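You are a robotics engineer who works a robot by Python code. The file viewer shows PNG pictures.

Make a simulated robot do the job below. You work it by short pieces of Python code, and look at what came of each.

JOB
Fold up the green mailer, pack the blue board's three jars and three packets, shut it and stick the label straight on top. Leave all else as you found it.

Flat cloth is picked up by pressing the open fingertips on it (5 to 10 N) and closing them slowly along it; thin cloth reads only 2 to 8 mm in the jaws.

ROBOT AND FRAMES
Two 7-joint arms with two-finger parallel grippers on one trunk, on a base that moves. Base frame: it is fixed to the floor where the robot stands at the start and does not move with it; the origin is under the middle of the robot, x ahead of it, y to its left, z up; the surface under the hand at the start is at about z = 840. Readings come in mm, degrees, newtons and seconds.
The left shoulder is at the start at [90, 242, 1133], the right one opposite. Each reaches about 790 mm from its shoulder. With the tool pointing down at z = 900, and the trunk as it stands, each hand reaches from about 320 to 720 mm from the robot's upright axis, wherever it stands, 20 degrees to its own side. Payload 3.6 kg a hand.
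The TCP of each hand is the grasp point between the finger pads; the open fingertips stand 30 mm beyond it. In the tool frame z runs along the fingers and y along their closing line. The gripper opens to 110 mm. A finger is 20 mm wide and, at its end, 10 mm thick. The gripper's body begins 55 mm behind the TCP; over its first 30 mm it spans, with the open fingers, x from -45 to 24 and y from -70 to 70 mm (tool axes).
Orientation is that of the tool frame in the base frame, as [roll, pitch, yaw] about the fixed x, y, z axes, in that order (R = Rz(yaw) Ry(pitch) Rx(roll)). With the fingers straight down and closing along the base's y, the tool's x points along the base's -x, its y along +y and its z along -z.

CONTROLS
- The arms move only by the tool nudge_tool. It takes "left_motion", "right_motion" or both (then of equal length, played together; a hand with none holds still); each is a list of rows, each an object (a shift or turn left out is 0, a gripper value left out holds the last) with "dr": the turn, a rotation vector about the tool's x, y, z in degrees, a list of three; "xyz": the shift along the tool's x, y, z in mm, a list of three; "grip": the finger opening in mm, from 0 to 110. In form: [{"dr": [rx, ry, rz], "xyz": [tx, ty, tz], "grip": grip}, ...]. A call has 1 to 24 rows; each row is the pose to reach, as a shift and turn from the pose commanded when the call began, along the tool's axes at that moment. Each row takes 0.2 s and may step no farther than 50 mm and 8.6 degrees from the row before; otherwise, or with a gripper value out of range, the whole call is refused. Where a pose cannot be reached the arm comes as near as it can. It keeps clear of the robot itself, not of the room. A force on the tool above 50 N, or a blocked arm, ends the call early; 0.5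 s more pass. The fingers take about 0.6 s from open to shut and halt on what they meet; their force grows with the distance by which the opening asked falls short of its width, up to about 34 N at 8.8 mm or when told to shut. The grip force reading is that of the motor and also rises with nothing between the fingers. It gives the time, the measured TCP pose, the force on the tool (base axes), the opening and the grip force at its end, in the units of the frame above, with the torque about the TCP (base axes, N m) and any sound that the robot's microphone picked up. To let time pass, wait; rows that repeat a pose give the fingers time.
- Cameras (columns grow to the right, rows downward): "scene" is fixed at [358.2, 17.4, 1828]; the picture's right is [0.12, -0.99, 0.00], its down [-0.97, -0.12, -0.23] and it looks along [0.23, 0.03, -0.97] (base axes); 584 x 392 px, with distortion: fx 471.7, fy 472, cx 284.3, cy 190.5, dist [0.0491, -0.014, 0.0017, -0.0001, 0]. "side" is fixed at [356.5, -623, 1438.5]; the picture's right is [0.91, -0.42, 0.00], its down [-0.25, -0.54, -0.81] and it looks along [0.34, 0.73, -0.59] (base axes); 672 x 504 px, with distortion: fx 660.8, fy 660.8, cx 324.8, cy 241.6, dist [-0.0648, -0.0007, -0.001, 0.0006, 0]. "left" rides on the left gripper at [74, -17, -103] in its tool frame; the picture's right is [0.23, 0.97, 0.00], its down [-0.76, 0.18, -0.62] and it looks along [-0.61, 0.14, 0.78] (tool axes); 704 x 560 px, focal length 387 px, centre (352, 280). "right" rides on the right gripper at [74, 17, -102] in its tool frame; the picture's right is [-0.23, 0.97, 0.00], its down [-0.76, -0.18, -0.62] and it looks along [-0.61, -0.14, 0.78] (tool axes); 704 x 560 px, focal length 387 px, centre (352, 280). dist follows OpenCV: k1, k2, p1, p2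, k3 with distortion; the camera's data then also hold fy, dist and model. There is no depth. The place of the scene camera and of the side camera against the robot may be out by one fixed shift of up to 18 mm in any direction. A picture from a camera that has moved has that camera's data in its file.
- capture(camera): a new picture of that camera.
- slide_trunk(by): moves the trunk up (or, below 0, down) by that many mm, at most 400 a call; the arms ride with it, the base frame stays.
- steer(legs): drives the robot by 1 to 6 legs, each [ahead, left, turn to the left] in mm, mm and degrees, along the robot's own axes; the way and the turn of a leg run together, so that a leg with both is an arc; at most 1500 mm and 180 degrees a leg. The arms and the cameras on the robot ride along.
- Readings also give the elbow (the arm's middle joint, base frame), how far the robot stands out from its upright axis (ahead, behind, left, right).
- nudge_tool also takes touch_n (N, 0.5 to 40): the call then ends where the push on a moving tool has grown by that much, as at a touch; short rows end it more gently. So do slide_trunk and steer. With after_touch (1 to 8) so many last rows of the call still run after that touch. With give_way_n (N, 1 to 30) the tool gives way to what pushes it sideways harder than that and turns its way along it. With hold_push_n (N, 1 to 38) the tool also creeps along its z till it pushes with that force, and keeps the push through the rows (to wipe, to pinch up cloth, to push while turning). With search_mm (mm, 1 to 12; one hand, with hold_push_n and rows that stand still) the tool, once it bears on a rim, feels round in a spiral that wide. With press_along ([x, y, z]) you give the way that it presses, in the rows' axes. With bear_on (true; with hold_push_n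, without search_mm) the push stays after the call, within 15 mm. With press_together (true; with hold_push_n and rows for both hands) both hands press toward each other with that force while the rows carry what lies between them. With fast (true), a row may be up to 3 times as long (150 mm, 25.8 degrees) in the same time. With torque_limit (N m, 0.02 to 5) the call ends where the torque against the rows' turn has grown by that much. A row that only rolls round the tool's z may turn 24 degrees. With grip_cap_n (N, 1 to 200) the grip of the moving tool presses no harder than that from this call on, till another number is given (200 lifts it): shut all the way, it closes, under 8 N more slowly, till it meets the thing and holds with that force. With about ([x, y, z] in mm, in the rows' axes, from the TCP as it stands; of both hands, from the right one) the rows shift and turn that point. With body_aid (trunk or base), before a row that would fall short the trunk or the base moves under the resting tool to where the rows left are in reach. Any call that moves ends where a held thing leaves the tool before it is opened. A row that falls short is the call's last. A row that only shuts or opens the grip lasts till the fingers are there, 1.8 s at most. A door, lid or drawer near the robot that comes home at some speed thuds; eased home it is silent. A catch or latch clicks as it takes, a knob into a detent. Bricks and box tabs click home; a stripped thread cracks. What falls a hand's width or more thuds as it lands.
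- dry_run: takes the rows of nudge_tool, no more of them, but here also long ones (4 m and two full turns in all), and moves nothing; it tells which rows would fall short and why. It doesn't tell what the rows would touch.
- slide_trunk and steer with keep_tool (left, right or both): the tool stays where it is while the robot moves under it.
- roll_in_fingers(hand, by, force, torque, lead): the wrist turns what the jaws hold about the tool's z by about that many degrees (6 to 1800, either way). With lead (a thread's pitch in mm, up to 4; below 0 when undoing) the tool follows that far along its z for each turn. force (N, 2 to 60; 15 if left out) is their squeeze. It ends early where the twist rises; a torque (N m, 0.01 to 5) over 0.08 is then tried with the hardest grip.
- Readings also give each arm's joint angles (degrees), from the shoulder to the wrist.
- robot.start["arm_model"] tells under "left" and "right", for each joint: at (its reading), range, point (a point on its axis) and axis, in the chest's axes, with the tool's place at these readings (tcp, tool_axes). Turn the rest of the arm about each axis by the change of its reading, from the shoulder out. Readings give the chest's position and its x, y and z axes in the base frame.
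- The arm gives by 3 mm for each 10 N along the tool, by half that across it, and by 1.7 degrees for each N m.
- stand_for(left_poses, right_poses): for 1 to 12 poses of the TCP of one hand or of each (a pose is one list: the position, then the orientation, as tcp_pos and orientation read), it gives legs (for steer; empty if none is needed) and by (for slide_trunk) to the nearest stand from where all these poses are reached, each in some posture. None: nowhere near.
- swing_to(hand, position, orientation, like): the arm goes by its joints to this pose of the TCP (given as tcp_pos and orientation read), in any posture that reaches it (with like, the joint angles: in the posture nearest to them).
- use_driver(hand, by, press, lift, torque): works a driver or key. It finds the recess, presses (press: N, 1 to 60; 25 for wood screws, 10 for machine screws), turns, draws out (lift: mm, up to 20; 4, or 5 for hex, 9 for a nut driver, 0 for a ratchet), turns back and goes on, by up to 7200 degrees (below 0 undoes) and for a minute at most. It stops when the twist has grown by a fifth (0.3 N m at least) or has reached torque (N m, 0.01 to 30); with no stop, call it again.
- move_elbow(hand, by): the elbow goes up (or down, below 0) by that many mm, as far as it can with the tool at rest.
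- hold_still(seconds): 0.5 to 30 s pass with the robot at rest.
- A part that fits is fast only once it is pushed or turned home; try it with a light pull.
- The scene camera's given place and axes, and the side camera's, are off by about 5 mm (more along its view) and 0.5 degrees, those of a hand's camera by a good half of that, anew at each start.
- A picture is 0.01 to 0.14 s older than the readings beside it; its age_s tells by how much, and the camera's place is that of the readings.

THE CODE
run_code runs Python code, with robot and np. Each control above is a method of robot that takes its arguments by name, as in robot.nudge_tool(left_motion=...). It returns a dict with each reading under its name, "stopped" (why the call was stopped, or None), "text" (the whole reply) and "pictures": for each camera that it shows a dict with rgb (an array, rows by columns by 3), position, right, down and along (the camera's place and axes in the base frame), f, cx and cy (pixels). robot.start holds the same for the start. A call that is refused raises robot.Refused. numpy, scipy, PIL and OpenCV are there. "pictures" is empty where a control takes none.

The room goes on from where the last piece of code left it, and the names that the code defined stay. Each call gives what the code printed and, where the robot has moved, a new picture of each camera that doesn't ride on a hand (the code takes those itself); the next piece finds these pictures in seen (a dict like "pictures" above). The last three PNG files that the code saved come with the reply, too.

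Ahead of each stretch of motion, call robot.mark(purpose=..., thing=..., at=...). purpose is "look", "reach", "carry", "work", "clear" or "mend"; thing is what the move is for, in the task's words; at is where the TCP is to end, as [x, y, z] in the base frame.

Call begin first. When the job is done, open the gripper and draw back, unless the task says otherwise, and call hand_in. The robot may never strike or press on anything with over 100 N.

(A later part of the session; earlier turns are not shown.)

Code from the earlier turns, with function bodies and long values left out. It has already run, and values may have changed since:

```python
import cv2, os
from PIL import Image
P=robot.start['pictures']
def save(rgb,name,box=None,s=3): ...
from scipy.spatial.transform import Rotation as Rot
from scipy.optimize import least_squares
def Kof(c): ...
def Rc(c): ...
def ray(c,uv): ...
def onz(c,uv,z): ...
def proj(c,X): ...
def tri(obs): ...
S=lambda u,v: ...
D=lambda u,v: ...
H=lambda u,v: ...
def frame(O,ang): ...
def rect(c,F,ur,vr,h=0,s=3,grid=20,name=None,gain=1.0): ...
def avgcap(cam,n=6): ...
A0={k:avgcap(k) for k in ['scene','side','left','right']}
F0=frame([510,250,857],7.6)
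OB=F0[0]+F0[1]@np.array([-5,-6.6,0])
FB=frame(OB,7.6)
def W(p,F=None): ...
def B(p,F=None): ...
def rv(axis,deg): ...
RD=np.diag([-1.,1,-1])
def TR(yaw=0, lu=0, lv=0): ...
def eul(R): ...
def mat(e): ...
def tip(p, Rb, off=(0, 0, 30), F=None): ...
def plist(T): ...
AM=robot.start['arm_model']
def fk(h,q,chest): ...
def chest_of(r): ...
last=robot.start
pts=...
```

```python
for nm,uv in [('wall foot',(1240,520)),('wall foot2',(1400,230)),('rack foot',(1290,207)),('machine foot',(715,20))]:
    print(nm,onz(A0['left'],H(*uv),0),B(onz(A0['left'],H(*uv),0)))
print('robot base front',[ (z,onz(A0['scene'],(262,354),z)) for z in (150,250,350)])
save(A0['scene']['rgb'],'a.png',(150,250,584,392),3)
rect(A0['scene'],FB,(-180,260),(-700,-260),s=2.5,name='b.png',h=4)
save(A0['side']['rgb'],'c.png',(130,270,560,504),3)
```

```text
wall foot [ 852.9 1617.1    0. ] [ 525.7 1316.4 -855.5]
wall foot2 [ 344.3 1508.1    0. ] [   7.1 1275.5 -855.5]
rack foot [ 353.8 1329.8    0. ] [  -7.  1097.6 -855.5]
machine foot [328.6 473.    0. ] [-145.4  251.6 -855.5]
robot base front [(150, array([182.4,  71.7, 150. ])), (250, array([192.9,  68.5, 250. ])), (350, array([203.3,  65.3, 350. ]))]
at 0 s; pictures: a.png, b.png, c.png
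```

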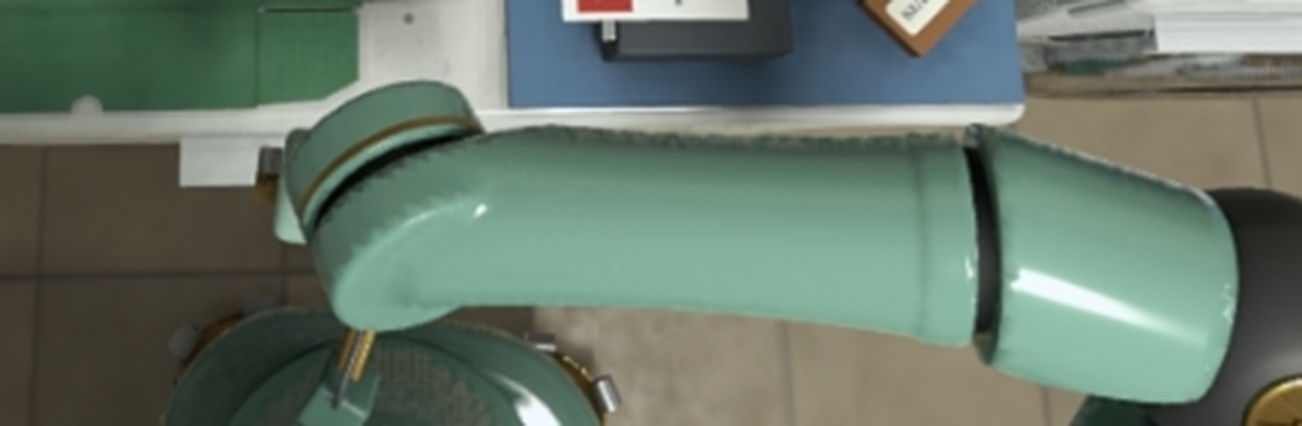

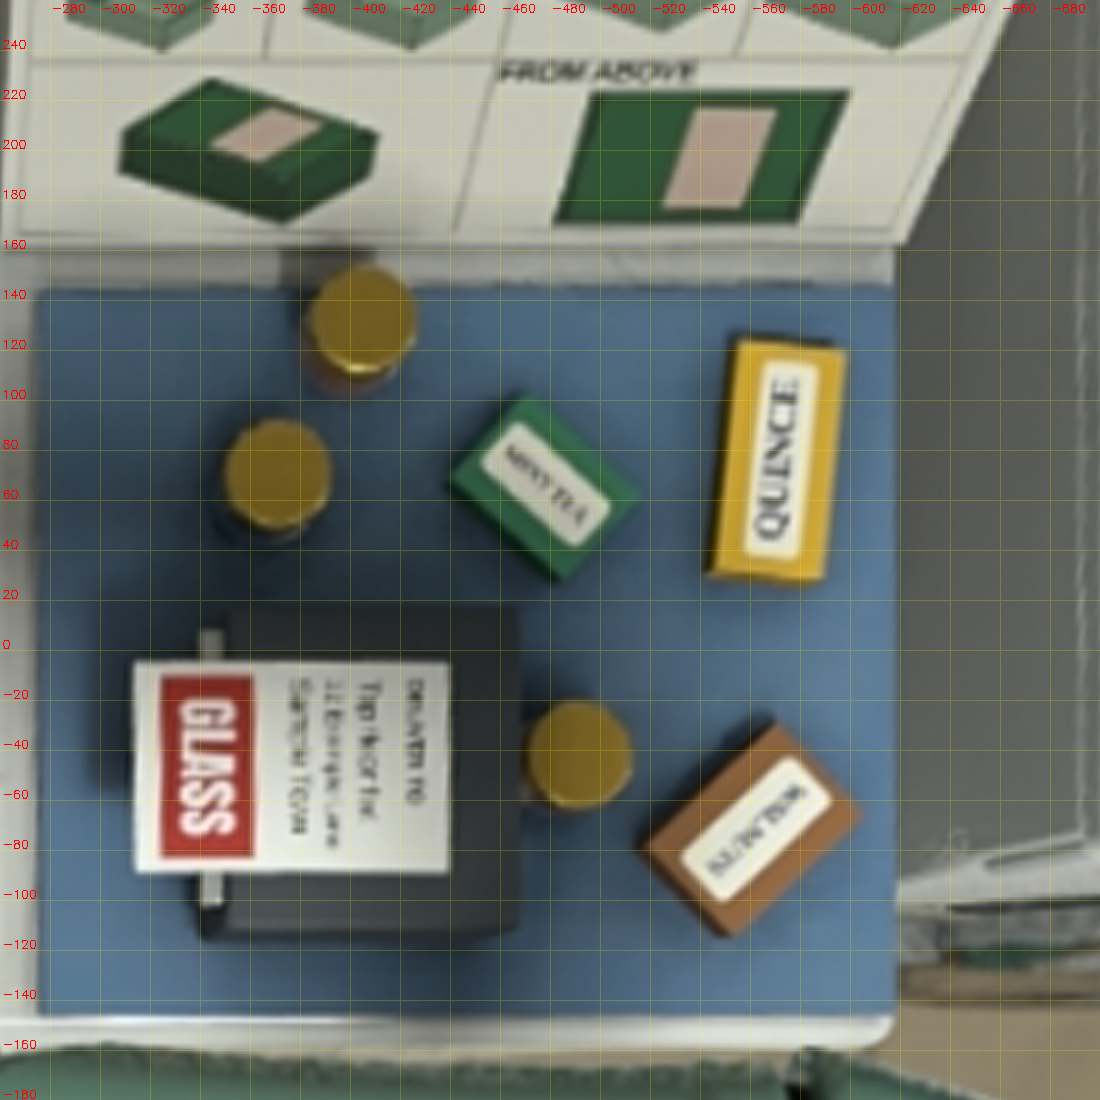

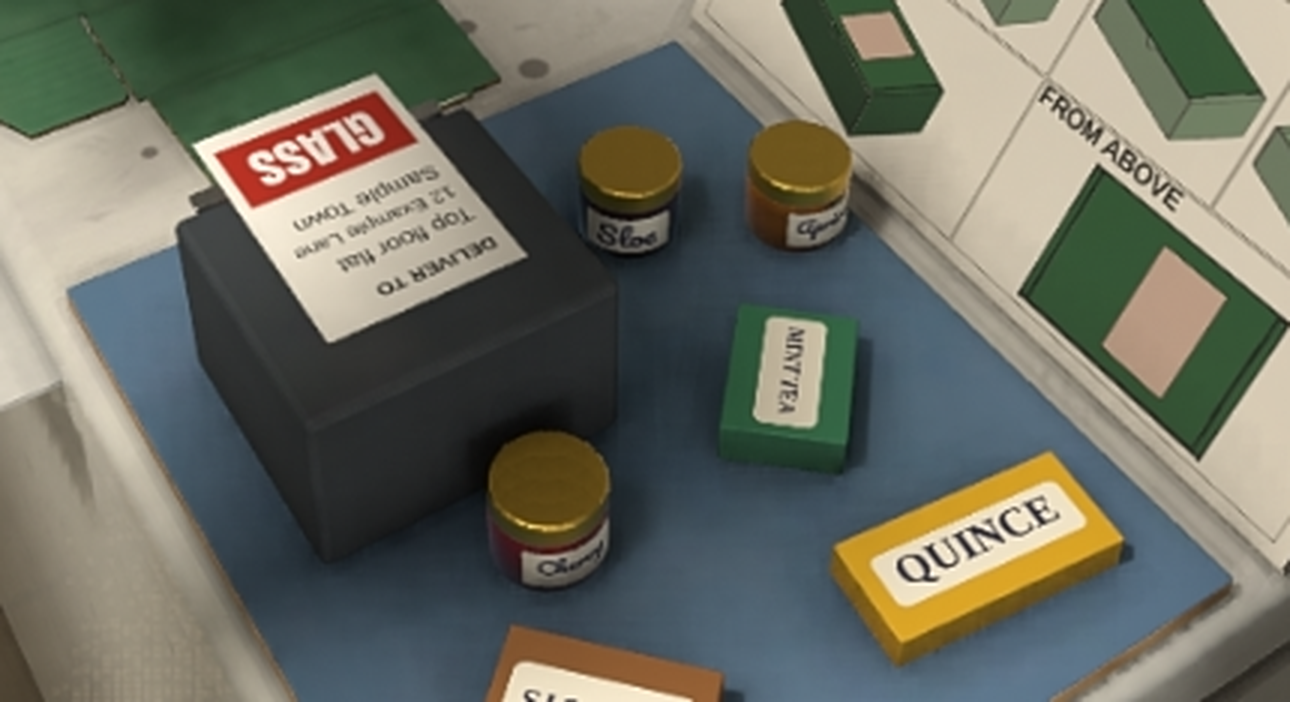

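```python
CH0=chest_of(robot.start)
def chest_at(ur,vr,head,dz=0):
    p=W([ur,vr,0]);R=rv([0,0,1],7.6+head)
    cp=R@(CH0[0]-np.array([-1.1,2.2,0]))+np.array([p[0],p[1],dz]);return cp,R@rv([0,0,1],0.2)@CH0[1]
def ik(h,T,chest,q0,w=0.02):
    rg=np.array(AM[h]['range']);q0=np.clip(np.array(q0,float),rg[:,0]+2.1,rg[:,1]-2.1)
    def f(q):
        p,R,_,_=fk(h,q,chest)
        return np.r_[p-T[0],Rot.from_matrix(R@T[1].T).as_rotvec()*200,(q-q0)*w]
    s=least_squares(f,q0,bounds=(rg[:,0]+2,rg[:,1]-2),xtol=1e-4,ftol=1e-4)
    return s.x,np.linalg.norm(s.fun[:6])
keys={'right':{
 'lid0':tip([278,-120,0],TR(90,2),(0,-55,30)),
 'lid110':tip([3,-120,180],TR(90),(0,-55,30)),
 'front0':tip([-141,-50,0],TR(90,-2),(0,55,30)),
 'side0':tip([0,-257,0],TR(0),(0,-55,30)),
 'backear':tip([90,-165,30],TR(90,0,-40)),
 'frontear':tip([-90,-165,30],TR(90,0,-40)),
 'quince':tip([75,-570,0],TR(0)),
 'hold':tip([0,-40,0],TR(90,0,-20))},
 'left':{'hold':tip([-35,0,2],TR(0,-30)),'hold2':tip([10,50,2],TR(-90,0,20)),'side0':tip([0,257,0],TR(0),(0,55,30)),'backear':tip([90,165,30],TR(-90,0,40))}}
for st in [(-450,0,0),(-450,0,8),(-470,0,10)]:
    print(st);ch=chest_at(*st)
    for h in keys:
        for k,T in keys[h].items():
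            q,e=ik(h,T,ch,[30,110,20,90,150,-90,0] if h=='right' and 0 else robot.start[h+'_joint angles'])
            print('  ',h,k,q.round(0),round(e,1),'elbow',B(fk(h,q,ch)[2][3]).round(0))
```

```text
(-450, 0, 0)
   right lid0 [  97.   -6. -101.   13.  132. -103.  -39.] 1.2 elbow [ -52. -185.  250.]
   right lid110 [ 111.   35.  -76.  120.  153. -129.   44.] 0.0 elbow [ -89. -398.  329.]
   right front0 [ 100.   22. -100.  124.  111. -100.   44.] 0.0 elbow [ -58. -334.  264.]
   right side0 [ 110.   46. -112.  117.  114.  -88.   95.] 0.0 elbow [-123. -451.  302.]
   right backear [ 77.  50. -70.  92. 130. -80. -34.] 0.0 elbow [-151. -466.  197.]
   right frontear [  96.   75. -102.  135.  117.  -53.  -28.] 0.0 elbow [-251. -539.  261.]
   right quince [ 105.   66. -108.   62.  126.  -93.   23.] 0.0 elbow [-204. -517.  278.]
   right hold [ 93.  33. -93. 111. 107. -78.  10.] 0.0 elbow [ -84. -391.  234.]
   left hold [-64. 145.  62. 138.  70. -69. 130.] 102.4 elbow [-95. 398. 333.]
   left hold2 [-64. 145.  60. 114. 111. -49.  -5.] 23.1 elbow [-95. 398. 332.]
   left side0 [-49. 145.  40. 116. 118. -61.  83.] 0.0 elbow [-118.  403.  391.]
   left backear [-62. 135.  50.  91. 162. -52. -66.] 0.0 elbow [-129.  445.  328.]
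(-450, 0, 8)
   right lid0 [  97.   21.  -93.   50.  123. -103.  -21.] 0.0 elbow [ -15. -270.  254.]
   right lid110 [ 114.   47.  -78.  128.  154. -126.   46.] 0.0 elbow [ -70. -402.  336.]
   right front0 [ 101.   32. -102.  132.  110.  -98.   50.] 0.0 elbow [ -27. -327.  271.]
   right side0 [ 112.   60. -115.  125.  112.  -89.   98.] 0.0 elbow [-111. -457.  300.]
   right backear [ 84.  66. -82. 100. 134. -69. -40.] 0.0 elbow [-140. -479.  235.]
   right frontear [ 113.   90. -121.  140.  116.  -52.  -30.] 0.0 elbow [-254. -534.  268.]
   right quince [ 111.   80. -114.   69.  124.  -92.   23.] 0.0 elbow [-203. -518.  279.]
   right hold [ 95.  45. -97. 120. 104. -74.  13.] 0.0 elbow [ -60. -395.  250.]
   left hold [-64. 145.  63. 137.  66. -59. 120.] 135.9 elbow [-154.  443.  334.]
   left hold2 [-64. 145.  61. 117. 110. -44. -12.] 73.9 elbow [-154.  443.  333.]
   left side0 [-64. 145.  61. 111. 116. -76.  85.] 13.7 elbow [-154.  443.  333.]
   left backear [-64. 145.  53.  88. 162. -50. -66.] 16.8 elbow [-155.  445.  329.]
(-470, 0, 10)
   right lid0 [  97.   20.  -95.   43.  125. -102.  -25.] 0.1 elbow [ -25. -251.  255.]
   right lid110 [ 115.   49.  -80.  125.  154. -126.   44.] 0.0 elbow [ -83. -400.  334.]
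   right front0 [ 101.   35. -102.  131.  110.  -98.   46.] 0.0 elbow [ -42. -330.  272.]
   right side0 [ 112.   62. -115.  122.  113.  -89.   96.] 0.0 elbow [-122. -452.  299.]
   right backear [ 84.  67. -82.  97. 136. -70. -42.] 0.0 elbow [-146. -470.  237.]
   right frontear [ 115.   91. -122.  138.  118.  -54.  -32.] 0.0 elbow [-262. -529.  266.]
   right quince [ 110.   80. -113.   64.  126.  -92.   21.] 0.0 elbow [-201. -507.  279.]
   right hold [ 95.  48. -97. 118. 105. -74.  10.] 0.0 elbow [ -73. -392.  251.]
   left hold [-64. 145.  63. 135.  66. -56. 115.] 146.5 elbow [-190.  453.  334.]
   left hold2 [-64. 145.  62. 115. 111. -42. -17.] 94.4 elbow [-190.  453.  333.]
   left side0 [-64. 145.  62. 108. 115. -73.  80.] 33.9 elbow [-190.  453.  333.]
   left backear [-64. 145.  55.  88. 161. -47. -67.] 43.4 elbow [-190.  455.  330.]
at 0 s; pictures: none, as the robot has not moved
```

```python
QN=[100,35,-100,110,115,-90,30]
for st in [(-450,0,6),(-455,-20,7)]:
    print(st);ch=chest_at(*st)
    for h in keys:
        for k,T in keys[h].items():
            q,e=ik(h,T,ch,QN)
            print('  ',h,k,q.round(0),round(e,1),'elbow',B(fk(h,q,ch)[2][3]).round(0))
```

```text
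(-450, 0, 6)
   right lid0 [  96.   16.  -91.   44.  122. -104.  -23.] 0.0 elbow [ -22. -259.  250.]
   right lid110 [ 130.   44.  -96.  126.  149. -109.   31.] 0.0 elbow [ -97. -406.  391.]
   right front0 [ 104.   29. -105.  130.  109.  -94.   47.] 0.0 elbow [ -34. -326.  285.]
   right side0 [ 110.   57. -112.  123.  112.  -90.   98.] 0.0 elbow [-114. -457.  295.]
   right backear [ 81.  62. -78.  98. 133. -72. -38.] 0.0 elbow [-142. -477.  225.]
   right frontear [  94.   86. -101.  139.  116.  -53.  -29.] 0.0 elbow [-253. -536.  266.]
   right quince [ 100.   77. -100.   67.  123.  -95.   24.] 0.0 elbow [-205. -520.  271.]
   right hold [ 92.  42. -93. 118. 104. -77.  13.] 0.0 elbow [ -68. -395.  237.]
   left hold [ 100.    3. -106.  119.   87. -108.  149.] 0.0 elbow [-73. 272. 262.]
   left hold2 [ 91.  26. -90. 103. 110. -81.   3.] 0.0 elbow [-110.  388.  227.]
   left side0 [ 110.   37. -111.  110.  116.  -86.   91.] 0.0 elbow [-140.  440.  306.]
   left backear [ 81.  40. -72.  84. 132. -83. -36.] 0.0 elbow [-161.  450.  195.]
(-455, -20, 7)
   right lid0 [  96.   14.  -91.   41.  122. -104.  -23.] 0.0 elbow [ -22. -259.  249.]
   right lid110 [ 129.   42.  -96.  124.  149. -108.   33.] 0.0 elbow [ -88. -407.  394.]
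   right front0 [ 104.   26. -105.  127.  110.  -94.   48.] 0.0 elbow [ -29. -325.  286.]
   right side0 [ 110.   54. -112.  122.  113.  -89.  101.] 0.0 elbow [-102. -461.  298.]
   right backear [ 81.  61. -78.  99. 131. -70. -36.] 0.0 elbow [-135. -487.  223.]
   right frontear [  92.   84. -100.  140.  111.  -51.  -24.] 0.0 elbow [-235. -548.  263.]
   right quince [ 101.   79. -101.   71.  122.  -95.   28.] 0.0 elbow [-208. -538.  271.]
   right hold [ 92.  40. -93. 116. 104. -77.  15.] 0.0 elbow [ -59. -397.  236.]
   left hold [  98.    7. -104.  121.   86. -108.  146.] 0.0 elbow [-86. 277. 253.]
   left hold2 [ 91.  27. -90. 102. 112. -82.  -0.] 0.0 elbow [-125.  380.  226.]
   left side0 [ 109.   38. -111.  108.  116.  -87.   87.] 0.0 elbow [-157.  431.  304.]
   left backear [ 81.  39. -72.  80. 134. -86. -39.] 0.0 elbow [-171.  432.  196.]
at 0 s; pictures: none, as the robot has not moved
```

```python
from scipy.interpolate import PchipInterpolator
from scipy.spatial.transform import Slerp
cmd={};grip={'left':110.,'right':110.};LOG=[]
def meas(h,r=None):
    r=r or last; return np.array(r[h+'_tcp_pos'],float),mat(r[h+'_orientation'])
def resync(h,comp=True):
    p,R=meas(h)
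    if comp:
        Ft=R.T@np.array(last[h+'_contact_force']); 
        if np.linalg.norm(Ft)>1.2: p=p-R@(Ft*np.array([.15,.15,.3]))
    cmd[h]=(p,R)
def tipof(h,off=(0,0,30),r=None):
    p,R=meas(h,r); return B(p+R@np.array(off,float))
def show(r=None,hs=('left','right')):
    r=r or last
    print('t',r['time'],'stopped:',r['stopped'])
    for h in hs:
        p,R=meas(h,r)
        print('  ',h,'tip',tipof(h,r=r),'z',np.round(FB[1].T@R[:,2],2).tolist(),'F',FB[1].T@np.array(r[h+'_contact_force']),'w',r[h+'_width'],'gf',r[h+'_gripper_force'],'q',np.round(r[h+'_joint angles']).astype(int).tolist(),'dcmd',np.round(FB[1].T@(p-cmd[h][0]),1) if h in cmd else '')
    ex=[l for l in r['text'].split('\n') if not l.startswith(('left_','right_','time','trunk travel','robot x','stands out','chest'))]
    if ex: print('   >>',' | '.join(ex))
def rows_of(h,Ts):
    p0,R0=cmd[h];out=[]
    for T in Ts:
        d={'xyz':[float(x) for x in R0.T@(T[0]-p0)],'dr':[float(x) for x in Rot.from_matrix(R0.T@T[1]).as_rotvec(degrees=True)]}
        if len(T)>2 and T[2] is not None: d['grip']=float(np.clip(T[2],0,110))
        out.append(d)
    return out
def ang(R1,R2): return np.degrees(Rot.from_matrix(R1.T@R2).magnitude())
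def curve(h,wps,start=None):
    T0=start or cmd[h]
    Ts=[(T0[0],T0[1],grip[h] if len(T0)<3 else T0[2])]
    for w in wps: Ts.append((w[0],w[1],w[2] if len(w)>2 and w[2] is not None else Ts[-1][2]))
    s=[0]
    for a,b in zip(Ts,Ts[1:]): s.append(s[-1]+max(np.linalg.norm(a[0]-b[0]),ang(a[1],b[1])*5.5,abs(a[2]-b[2])*0.3,1e-3))
    s=np.array(s);pp=PchipInterpolator(s,[t[0] for t in Ts]);sl=Slerp(s,Rot.from_matrix([t[1] for t in Ts]))
    return s[-1],lambda x:(pp(min(x,1)*s[-1]),sl(min(x,1)*s[-1]).as_matrix(),float(np.interp(x*s[-1],s,[t[2] for t in Ts])))
def ease(n):
    v=np.ones(n)
    if n>=4: v[0]=v[-1]=0.45
    if n>=8: v[0]=v[-1]=0.3;v[1]=v[-2]=0.7
    return np.cumsum(v)/v.sum()
def plan(left=None,right=None,step=36,n=None):
    cs={h:curve(h,w) for h,w in (('left',left),('right',right)) if w}
    L=max(c[0] for c in cs.values())
    if n is None:
        n=1
        while np.diff(np.r_[0,ease(n)]).max()*L>step: n+=1
    return {h:[c[1](x) for x in ease(n)] for h,c in cs.items()}
def play(pl,quiet=False,**kw):
    global last
    n=len(next(iter(pl.values())));k=int(np.ceil(n/24));cuts=[round(i*n/k) for i in range(k+1)]
    for a,b in zip(cuts,cuts[1:]):
        args={h+'_motion':rows_of(h,Ts[a:b]) for h,Ts in pl.items()}
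        last=robot.nudge_tool(**args,**kw);LOG.append({k:v for k,v in last.items() if k!='pictures'})
        for h,Ts in pl.items():
            if len(Ts[b-1])>2 and Ts[b-1][2] is not None: grip[h]=Ts[b-1][2]
            if last['stopped'] or 'hold_push_n' in kw or 'give_way_n' in kw: resync(h)
            else: cmd[h]=(Ts[b-1][0],Ts[b-1][1])
        if last['stopped']: break
    if not quiet: show()
    return last
def go(left=None,right=None,step=36,n=None,quiet=False,**kw): return play(plan(left,right,step,n),quiet,**kw)
def dry(pl):
    n=len(next(iter(pl.values())));idx=np.unique(np.linspace(0,n-1,min(n,24)).round().astype(int))
    r=robot.dry_run(**{h+'_motion':rows_of(h,[Ts[i] for i in idx]) for h,Ts in pl.items()});print('DRY:',r['text'])
def mark(purpose,thing,T): robot.mark(purpose=purpose,thing=thing,at=[float(x) for x in T[0]])
def drive(ur,vr,head):
    global last
    x,y,hd=last['robot x, y, heading'];p=W([ur,vr,0]);dth=7.6+head-hd
    d=rv([0,0,1],-(hd+dth/2))@np.array([p[0]-x,p[1]-y,0])/np.sinc(np.radians(dth/2)/np.pi)
    last=robot.steer(legs=[[float(d[0]),float(d[1]),float(dth)]])
    for h in ('left','right'): resync(h,False)
    print(last['robot x, y, heading'],B(list(last['robot x, y, heading'][:2])+[0]));show()
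mark('reach','green mailer',tip([290,-120,40],TR(90,2),(0,-55,30)))
drive(-455,-10,7)
```

```text
[57.7, 166.1, 15.1] [-454.4  -16.7 -855.5]
t 1.9 stopped: None
   left tip [-180.5  484.6  197.6] z [-0.0, -0.0, -1.0] F [-0.6 -0.  -1. ] w 110.1 gf 0.1 q [31, 132, -21, 119, 153, -90, 35] dcmd [0. 0. 0.]
   right tip [-109.5   34.9  200.6] z [0.0, -0.0, -1.0] F [-0.2 -0.2 -1.1] w 110.1 gf 0.0 q [137, 12, -96, 112, 152, -96, 123] dcmd [0. 0. 0.]
at 2 s; pictures: scene, side
```

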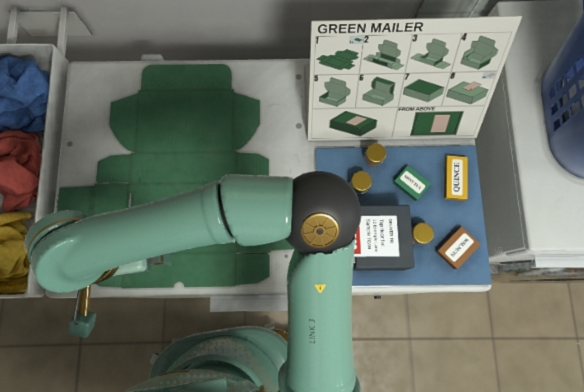

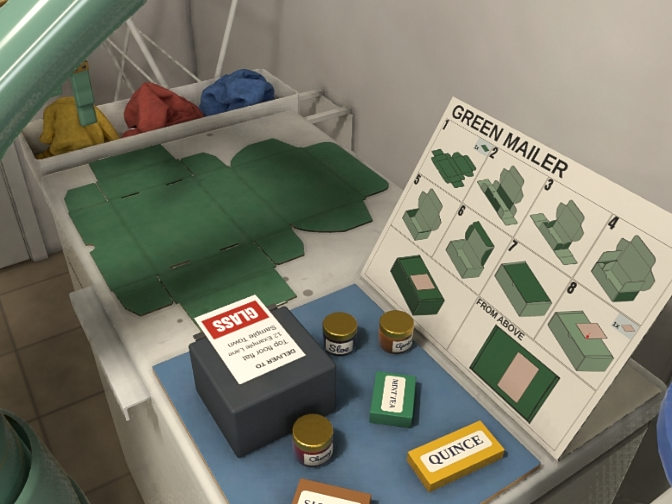

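```python
A1={k:avgcap(k,3) for k in ['scene','side','left','right']}
PADF=(0,-55,30)
Tpre=tip([284,-121,35],TR(90,2.5),PADF)
pl=plan(right=[Tpre],step=42)
dry(pl)
play(pl)
A2={'right':avgcap('right',3)}
save(A2['right']['rgb'],'a.png',None,2)
rect(A2['right'],FB,(140,380),(-220,20),s=4,h=1.5,name='b.png');
```

```text
DRY: every row is in reach
t 5.6 stopped: None
   left tip [-182.8  483.2  197.9] z [-0.0, -0.0, -1.0] F [-0.6  0.4 -0.1] w 110.1 gf 0.1 q [31, 132, -21, 119, 153, -90, 35] dcmd [-2.3 -1.4  0.3]
   right tip [ 229.5 -121.4   39.1] z [-0.05, 0.0, -1.0] F [ 0.2  0.2 -0.5] w 110.1 gf 0.0 q [95, 12, -76, 38, 117, -117, -20] dcmd [ 0.6 -0.4  1.7]
   >> right joints allow a turn about the tool's z of: [200.0, -150.0]
at 6 s; pictures: scene, side, a.png, b.png
```

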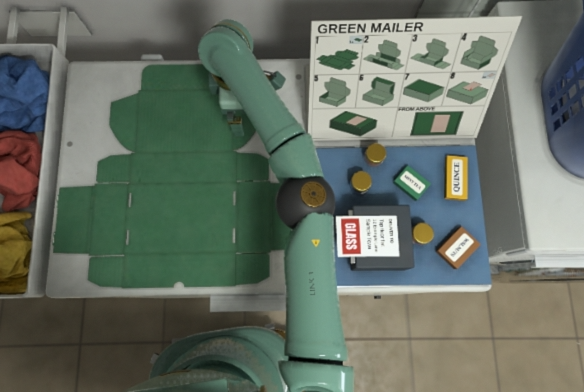

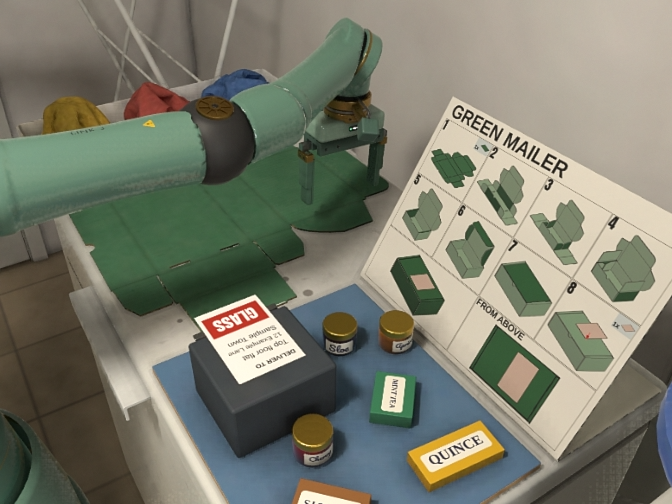

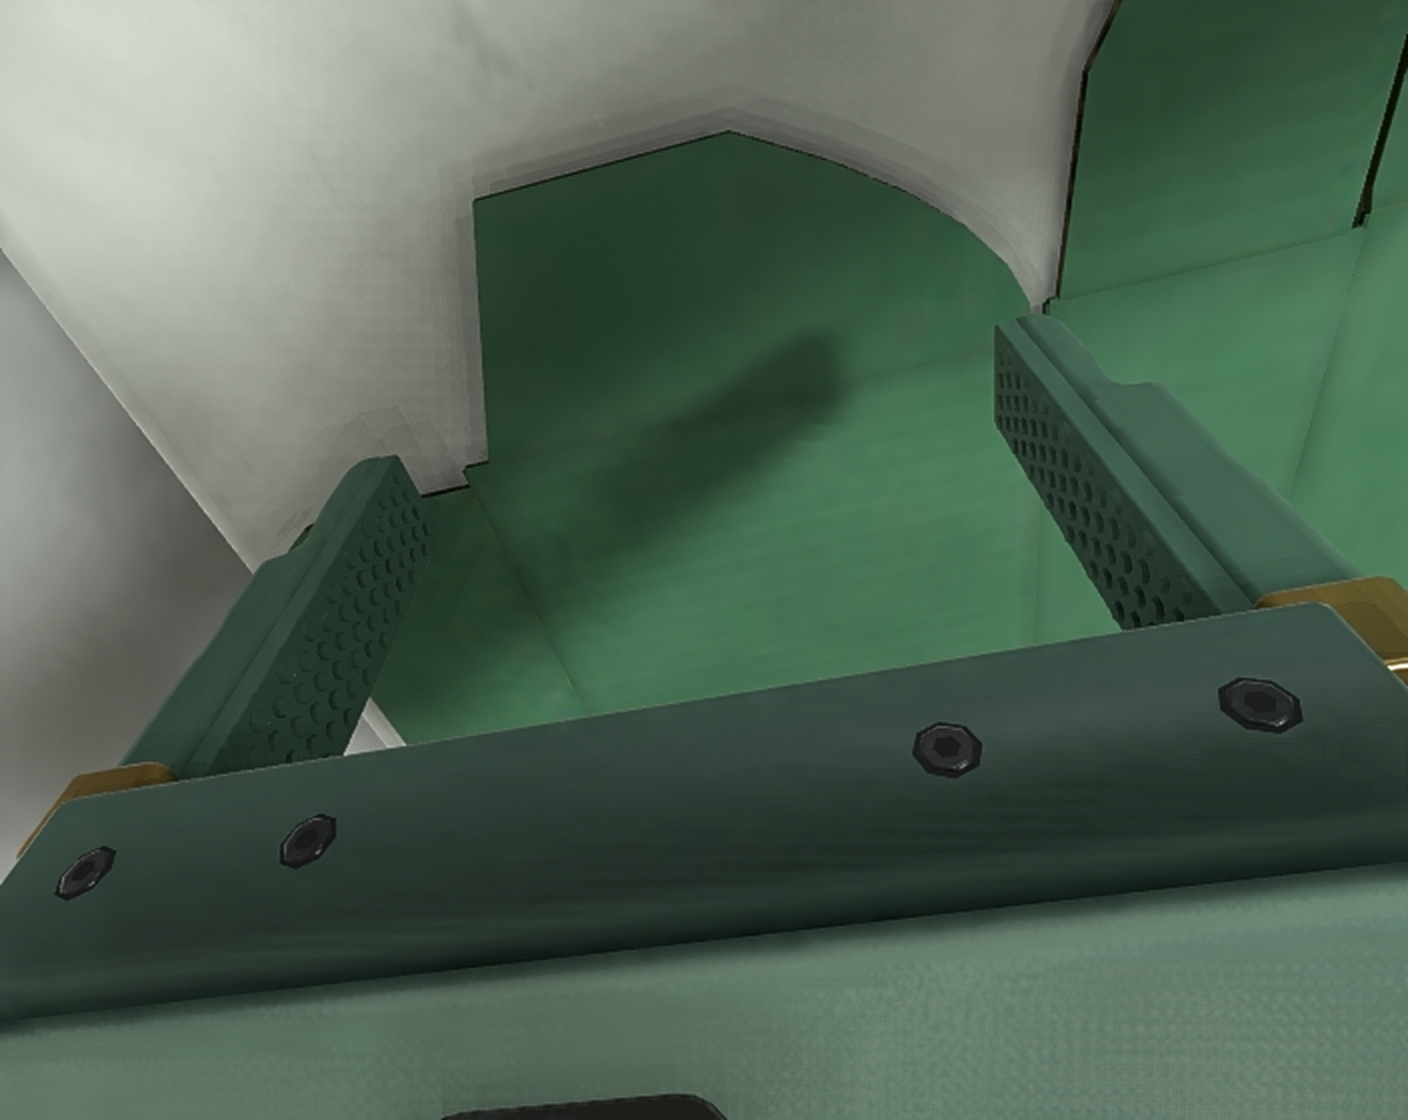

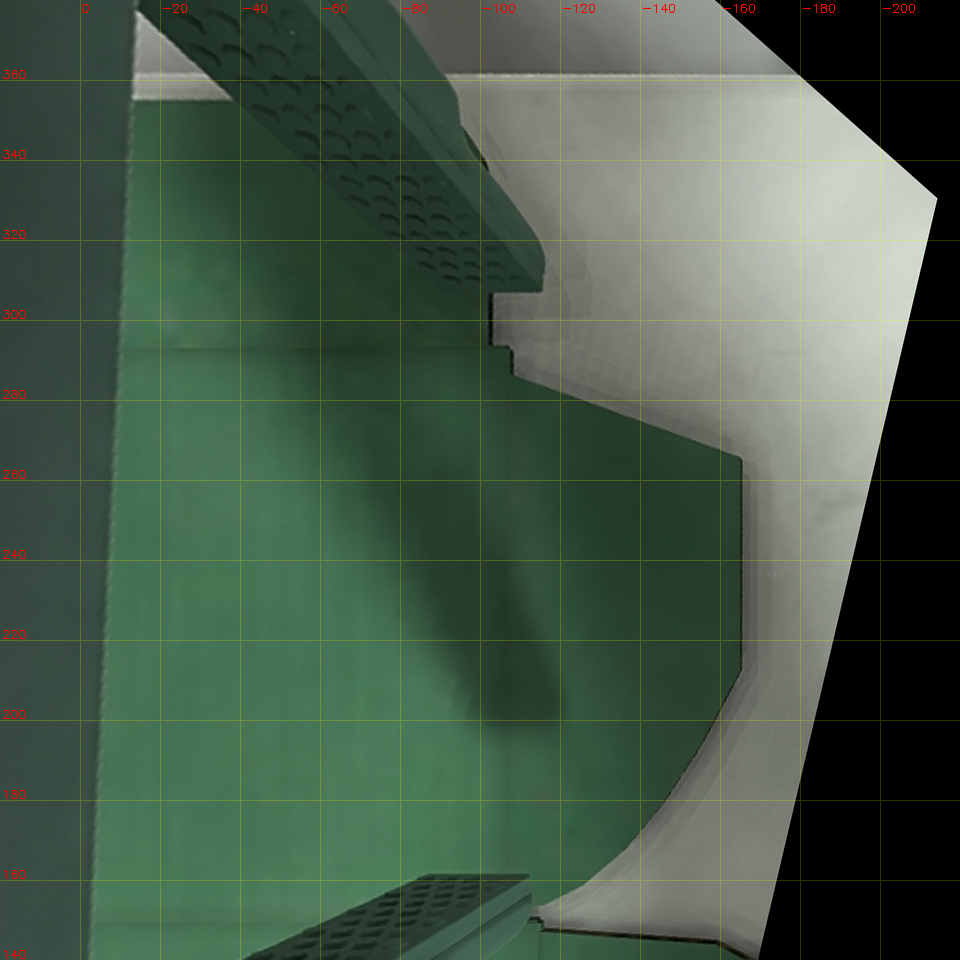

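```python
def toolpts(h,pts,r=None):
    p,R=meas(h,r);return np.array([p+R@np.array(x,float) for x in pts])
cor=[(10,-55,30),(-10,-55,30),(10,55,30),(-10,55,30)]
print(proj(A2['right'],toolpts('right',cor))*2)
print(proj(A0['left'],toolpts('left',cor,robot.start))*2)
p,R=meas('right');print(R.T@(A2['right']['position']-p), np.round(R.T@Rc(A2['right']).T,4).tolist())
p,R=meas('right',robot.start);print(R.T@(A0['right']['position']-p), np.round(R.T@Rc(A0['right']).T,4).tolist())
def crops(c,centers,name,r=14,s=12,gain=1.5):
    ims=[]
    for (x,y) in centers:
        x0,y0=int(x)-r,int(y)-r
        im=Image.fromarray(np.clip(c['rgb']*gain,0,255).astype(np.uint8)).crop((x0,y0,x0+2*r,y0+2*r)).resize((2*r*s,2*r*s),Image.BICUBIC)
        a=np.array(im);cv2.drawMarker(a,(int((x-x0)*s),int((y-y0)*s)),(255,0,0),0,14,1);ims.append(a)
    Image.fromarray(np.hstack(ims)).save(name)
crops(A2['right'],proj(A2['right'],toolpts('right',cor)),'a.png')
crops(A0['left'],proj(A0['left'],toolpts('left',cor,robot.start)),'b.png')
rect(A1['right'],FB,(-180,140),(-280,280),s=2.5,h=1.5,name='c.png');
```

```text
[[419.4 452. ]
 [462.3 532.2]
 [998.3 326.5]
 [998.1 425.5]]
[[426.1 321.7]
 [425.1 420.5]
 [999.3 445.2]
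 [956.1 525.4]]
[  73.    16.8 -101.2] [[-0.2293, -0.7606, -0.6074], [0.9734, -0.1798, -0.1423], [-0.001, -0.6239, 0.7815]]
[  73.7   18.7 -103.6] [[-0.2289, -0.7611, -0.6069], [0.9734, -0.1807, -0.1405], [-0.0028, -0.623, 0.7822]]
at 6 s; pictures: a.png, b.png, c.png
```

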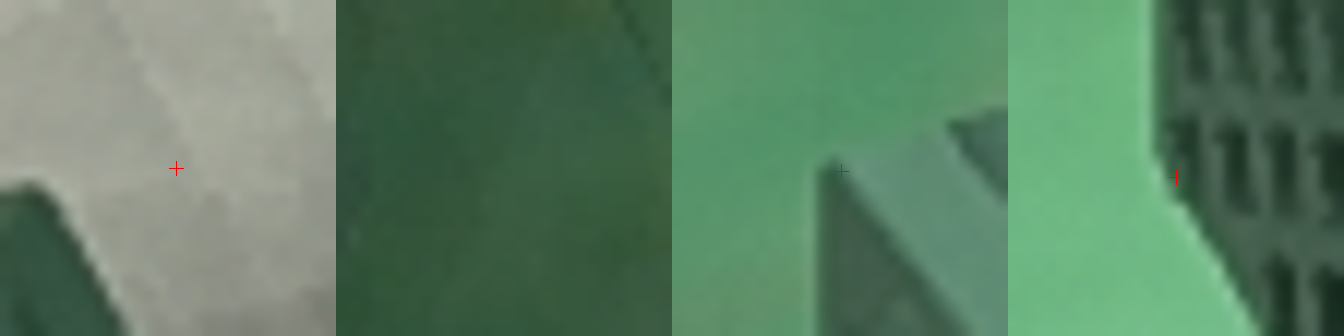

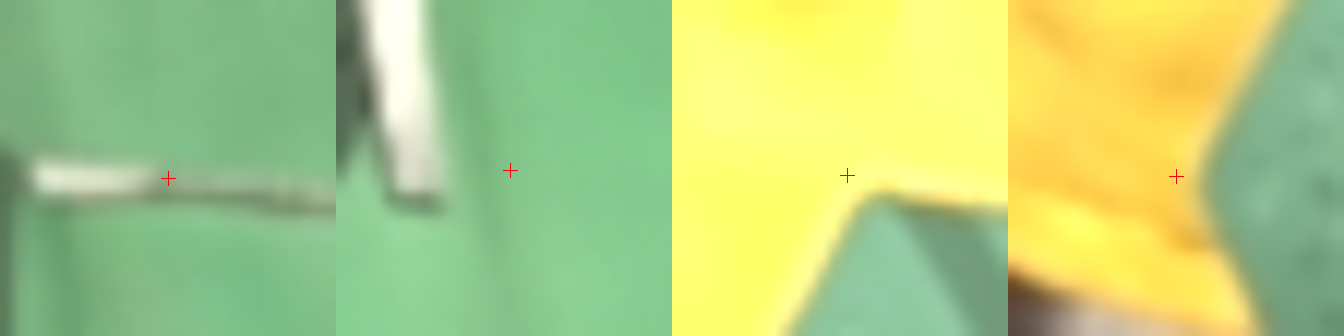

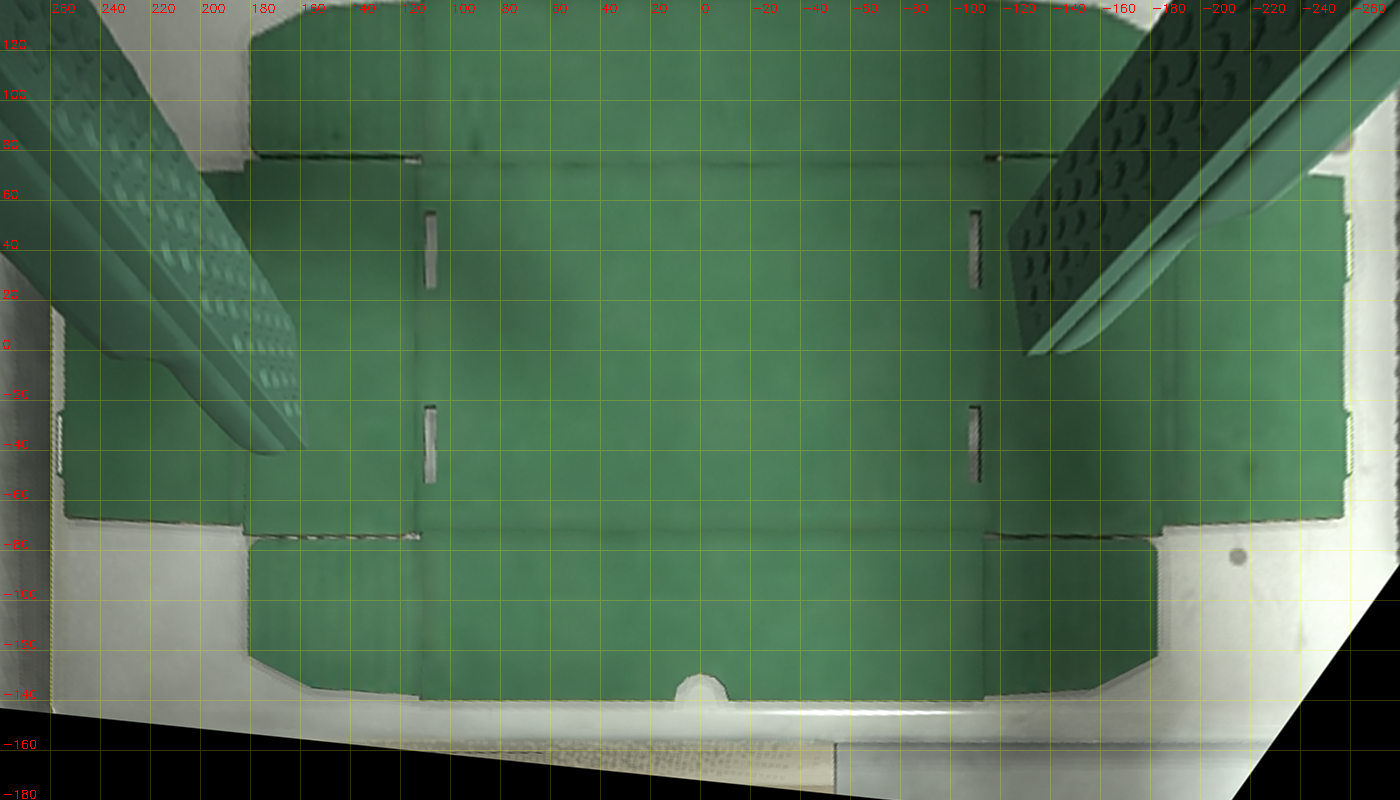

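```python
from scipy.ndimage import map_coordinates
names='uf u1 u2 v2 u3 ve ui0 ui1 vi ub1 ub2 ub3 vd ud0 ud1 vt ut'.split()
d0=dict(zip(names,[-141,-139,-136,157,-124,182,71.5,68.5,256,139,136,124,163,260,281,100,349]))
def edges(d):
    E=[((d['uf'],14),(d['uf'],110)),((d['u1'],115),(d['u2'],d['v2'])),((d['u2'],d['v2']),(d['u3'],d['ve'])),((d['u3'],d['ve']),(-84,d['ve'])),
       ((-d['ui0'],190),(-d['ui1'],d['vi'])),((-22,d['vi']),(22,d['vi'])),((d['ui1'],d['vi']),(d['ui0'],190)),
       ((84,d['ve']),(-d['u3'],d['ve'])),((-d['u3'],d['ve']),(-d['u2'],d['v2'])),((-d['u2'],d['v2']),(-d['u1'],115)),
       ((212,d['vd']),(d['ud0'],d['vd'])),((d['ud0'],d['vd']),(d['ud1'],105)),((294,d['vt']),(325,d['vt'])),((d['ut'],78),(d['ut'],0))]
    out=[]
    for a,b in E:
        a=np.array(a,float);b=np.array(b,float);t=(b-a)/np.linalg.norm(b-a);n=np.array([-t[1],t[0]])
        out.append((a,b,n));out.append((a*[1,-1],b*[1,-1],n*[1,-1]))
    return out
MNT={'left':np.array([74,-17,-103.]),'right':np.array([74,17,-102.])}
def adj(c,e):
    c=dict(c);R=Rc(c);c['position']=np.array(c['position'])+R.T@e[:3];R2=Rot.from_rotvec(np.radians(e[3:6])).as_matrix()@R
    c['right'],c['down'],c['along']=R2;return c
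views=[('scene',A0['scene']),('side',A0['side']),('left',A0['left']),('right',A0['right']),('right',A1['right']),('right',A2['right']),('left',A1['left'])]
cams=['scene','side','left','right']
def unpack(x):
    F=frame(OB+x[:3],7.6+x[3]);d={k:d0[k]+x[4+i] for i,k in enumerate(names)};o=4+len(names)
    E={k:x[o+6*i:o+6*i+6] for i,k in enumerate(cams)};o+=24
    N=x[o:o+6*len(views)].reshape(-1,6);o+=6*len(views)
    return F,d,E,N,x[o]
def projf(c,X):
    Xc=(np.atleast_2d(X)-np.array(c['position']))@Rc(c).T
    x=Xc[:,0]/Xc[:,2];y=Xc[:,1]/Xc[:,2];d=np.array(c.get('dist',np.zeros(5)),float);r2=x*x+y*y;k=1+d[0]*r2+d[1]*r2*r2
    return np.stack([c['f']*(x*k+2*d[2]*x*y+d[3]*(r2+2*x*x))+c['cx'],c.get('fy',c['f'])*(y*k+d[2]*(r2+2*y*y)+2*d[3]*x*y)+c['cy']],1)
TH=1.6
def epts(F,d,c,idx=None):
    E=edges(d);X=[];Tn=[];Nn=[]
    for a,b,n in E:
        for s in np.linspace(0.15,0.85,6):
            p=a+(b-a)*s;X.append([p[0],p[1],0]);Nn.append([n[0],n[1],0]);Tn.append([*(b-a)/np.linalg.norm(b-a),0])
    X=np.array(X)@F[1].T+F[0];Nn=np.array(Nn)@F[1].T;Tn=np.array(Tn)@F[1].T
    away=((np.array(c['position'])-X)*Nn).sum(1)<0;X[:,2]+=TH*away
    p=projf(c,X);t=projf(c,X+Tn)-p;t/=np.linalg.norm(t,axis=1)[:,None];n=np.stack([-t[:,1],t[:,0]],1)
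    n*=np.sign(((projf(c,X+Nn)-p)*n).sum(1))[:,None];return p,n
def detect(x,rng):
    F,d,E,N,g=unpack(x);obs=[]
    for i,(k,c) in enumerate(views):
        p,n=epts(F,d,adj(c,E[k]+N[i]));im=c['rgb'].astype(float);I=[];Q=[]
        r=rng*(0.4 if k in('scene','side') else 1)+2
        for j in range(len(p)):
            s=np.arange(-r,r,0.25);q=p[j]+s[:,None]*n[j]
            if q.min()<3 or q[:,0].max()>im.shape[1]-3 or q[:,1].max()>im.shape[0]-3: continue
            v=np.stack([map_coordinates(im[...,ch],[q[:,1]-.5,q[:,0]-.5],order=1) for ch in range(3)],1)
            a=v[:3].mean(0);b=v[-3:].mean(0)
            if not(a[1]>1.25*a[0] and b[1]<1.12*b[0] and b[0]>a[0]+35): continue
            gr=np.gradient(v[:,0]);m=gr.argmax();w=np.clip(gr[max(m-5,0):m+6],0,None)**2
            I.append(j);Q.append(p[j]+n[j]*(w@s[max(m-5,0):m+6]/w.sum()))
        obs.append((np.array(I,int),np.array(Q)))
    return obs
fing={'right':np.array([[198.3,227.6],[219,263.5],[497.5,162.3],[497.4,213.5]]),'left':np.array([[201.3,159],[200.5,210],[501.2,224.3],[480.5,263.3]])}
def toolcam(h):
    Rm=np.array([[-0.229,0.9734,0],[-0.761,-0.180,-0.6233],[-0.607,-0.1415,0.782]])
    if h=='left': Rm=Rm*np.array([[-1,1,-1],[1,-1,1],[1,-1,1]])
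    return dict(position=MNT[h],right=Rm[0],down=Rm[1],along=Rm[2],f=386.8,cx=352.,cy=280.)
def res(x,obs):
    F,d,E,N,g=unpack(x);r=[]
    for i,(k,c) in enumerate(views):
        I,Q=obs[i]
        if len(I)==0: continue
        p,n=epts(F,d,adj(c,E[k]+N[i]));e=((Q-p[I])*n[I]).sum(1)/0.6;r.append(np.sign(e)*np.sqrt(np.log1p(e*e)))
        r.append(N[i]/(np.array([1,1,1,.08,.08,.08]) if k in MNT else 0.001))
    for i in range(len(views)):
        if len(obs[i][0])==0: r.append(N[i])
    for k in cams: r.append(E[k]/(np.array([2,2,2.5,.3,.3,.3]) if k in MNT else np.array([9,9,10,.5,.5,.5])))
    for h in MNT: r.append((projf(adj(toolcam(h),E[h]),np.array([(10,-g-55,30),(-10,-g-55,30),(10,55+g,30),(-10,55+g,30)],float))-fing[h]).ravel()/1.5)
    r.append(x[4:4+len(names)]/4);r.append([g/2]);return np.concatenate(r)
x=np.zeros(4+len(names)+24+6*len(views)+1);o=4+len(names)
x[o:o+3]=Rc(A0['scene'])@(FB[1]@np.array([2,-7,0]));x[o+6:o+9]=Rc(A0['side'])@np.array([0,-8,0])
for rng in (16,6,4):
    obs=detect(x,rng);x=least_squares(res,x,args=(obs,),max_nfev=15).x
    F,d,E,N,g=unpack(x);print([len(o_[0]) for o_ in obs],F[0],7.6+x[3],'gap',g,np.sqrt(np.mean(res(x,obs)**2)))
print({k:round(v,1) for k,v in d.items()});print({k:np.round(v,2).tolist() for k,v in E.items()});print(np.round(N,2).tolist())
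```

```text
[141, 140, 42, 48, 92, 17, 11] [509.4 244.9 853.7] 7.561088857999719 gap 1.8585263082743635 0.3792830922678535
[155, 145, 48, 48, 95, 22, 12] [509.5 245.  853.3] 7.564887471042146 gap 1.8197615747219205 0.37940004904677344
[168, 148, 49, 48, 97, 23, 12] [509.5 245.1 853.3] 7.565560095463652 gap 1.803366741572427 0.3359107479702975
{'uf': np.float64(-142.0), 'u1': np.float64(-139.8), 'u2': np.float64(-137.0), 'v2': np.float64(157.1), 'u3': np.float64(-124.0), 've': np.float64(182.3), 'ui0': np.float64(71.4), 'ui1': np.float64(68.5), 'vi': np.float64(256.5), 'ub1': np.float64(139.0), 'ub2': np.float64(136.0), 'ub3': np.float64(124.0), 'vd': np.float64(163.6), 'ud0': np.float64(259.2), 'ud1': np.float64(280.5), 'vt': np.float64(100.3), 'ut': np.float64(348.9)}
{'scene': [7.42, -1.35, 4.76, -0.2, 0.11, -0.15], 'side': [7.67, 0.38, 2.25, 0.11, -0.05, 0.19], 'left': [-1.23, 0.13, 2.86, 0.24, -0.14, -0.02], 'right': [2.11, 0.37, 1.76, 0.05, -0.18, -0.07]}
[[0.0, -0.0, 0.0, -0.0, 0.0, -0.0], [0.0, 0.0, 0.0, 0.0, -0.0, 0.0], [0.83, -0.28, 0.29, -0.01, -0.03, -0.01], [-0.94, 0.37, 0.25, 0.01, 0.05, -0.0], [-0.64, -0.11, 0.06, 0.0, -0.01, -0.02], [0.75, 0.62, 0.31, -0.0, -0.02, -0.02], [-0.08, 0.71, 0.1, 0.03, 0.0, 0.02]]
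at 6 s; pictures: none, as the robot has not moved
```

```python
CE={k:v.copy() for k,v in E.items()}
FB=frame(F[0],7.57);FB0=FB
def cap(cam,n=2): return adj(avgcap(cam,n),CE[cam])
Th=tip([-35,0,55],TR(0,-30))
q,e=ik('left',Th,chest_of(last),QN);print(q,e)
mark('reach','green mailer',tip([-35,0,1.6],TR(0,-30)))
last=robot.swing_to(hand='left',position=plist(Th)[:3],orientation=plist(Th)[3:],like=[float(v) for v in q])
cmd['left']=Th
show()
```

```text
[ 111.8    5.4 -104.7  121.5   94.2 -100.6  144.3] 0.044065931282665755
t 8.3 stopped: stopped (left hand): the force on the tool passed its limit at 76 N (the readings are from after the stop); the commanded pose is now the measured one
   left tip [-52.  249.1  25.3] z [0.01, -0.28, -0.96] F [-1.1  6.5  0.3] w 110.1 gf 0.1 q [78, 60, -70, 119, 120, -99, 98] dcmd [ -2.3 257.6 -26.9]
   right tip [ 225.3 -123.3   41.4] z [-0.05, 0.0, -1.0] F [0.1 0.1 0.5] w 110.1 gf 0.1 q [95, 13, -75, 38, 117, -117, -19] dcmd [ 0.1 -0.8  1.7]
   >> stops so far: 1, the hardest at 76 N | stopped (left hand): the force on the tool passed its limit at 76 N (the readings are from after the stop); the commanded pose is now the measured one
at 8 s; hardest force stop 76 N; pictures: scene, side
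```

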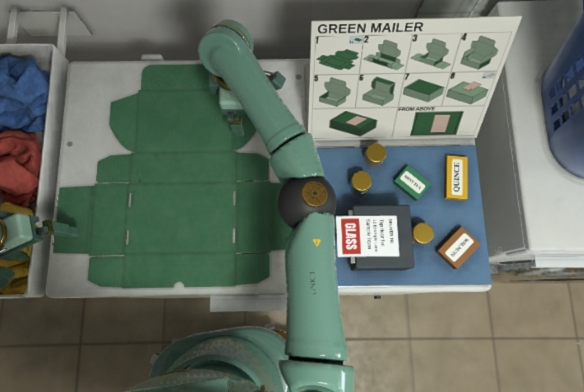

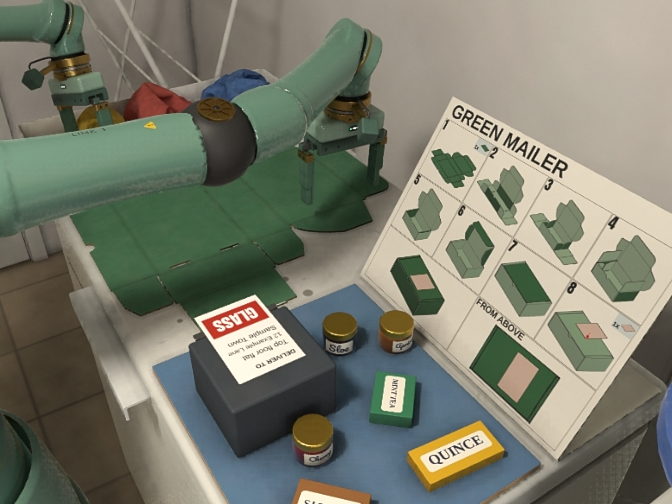

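```python
cL=cap('left');cS=cap('scene')
save(cL['rgb'],'a.png',None,1.6)
a=np.hstack([A1['scene']['rgb'][20:330,0:160],A0['scene']['rgb'][20:330,0:160],cS['rgb'][20:330,0:160]])
save(a,'b.png',None,3)
print([B(p) for p in toolpts('left',[(0,57,30),(0,-57,30)])])
```

```text
[array([-70. , 300.9,   9.9]), array([-34. , 197.3,  40.8])]
at 9 s; pictures: a.png, b.png
```

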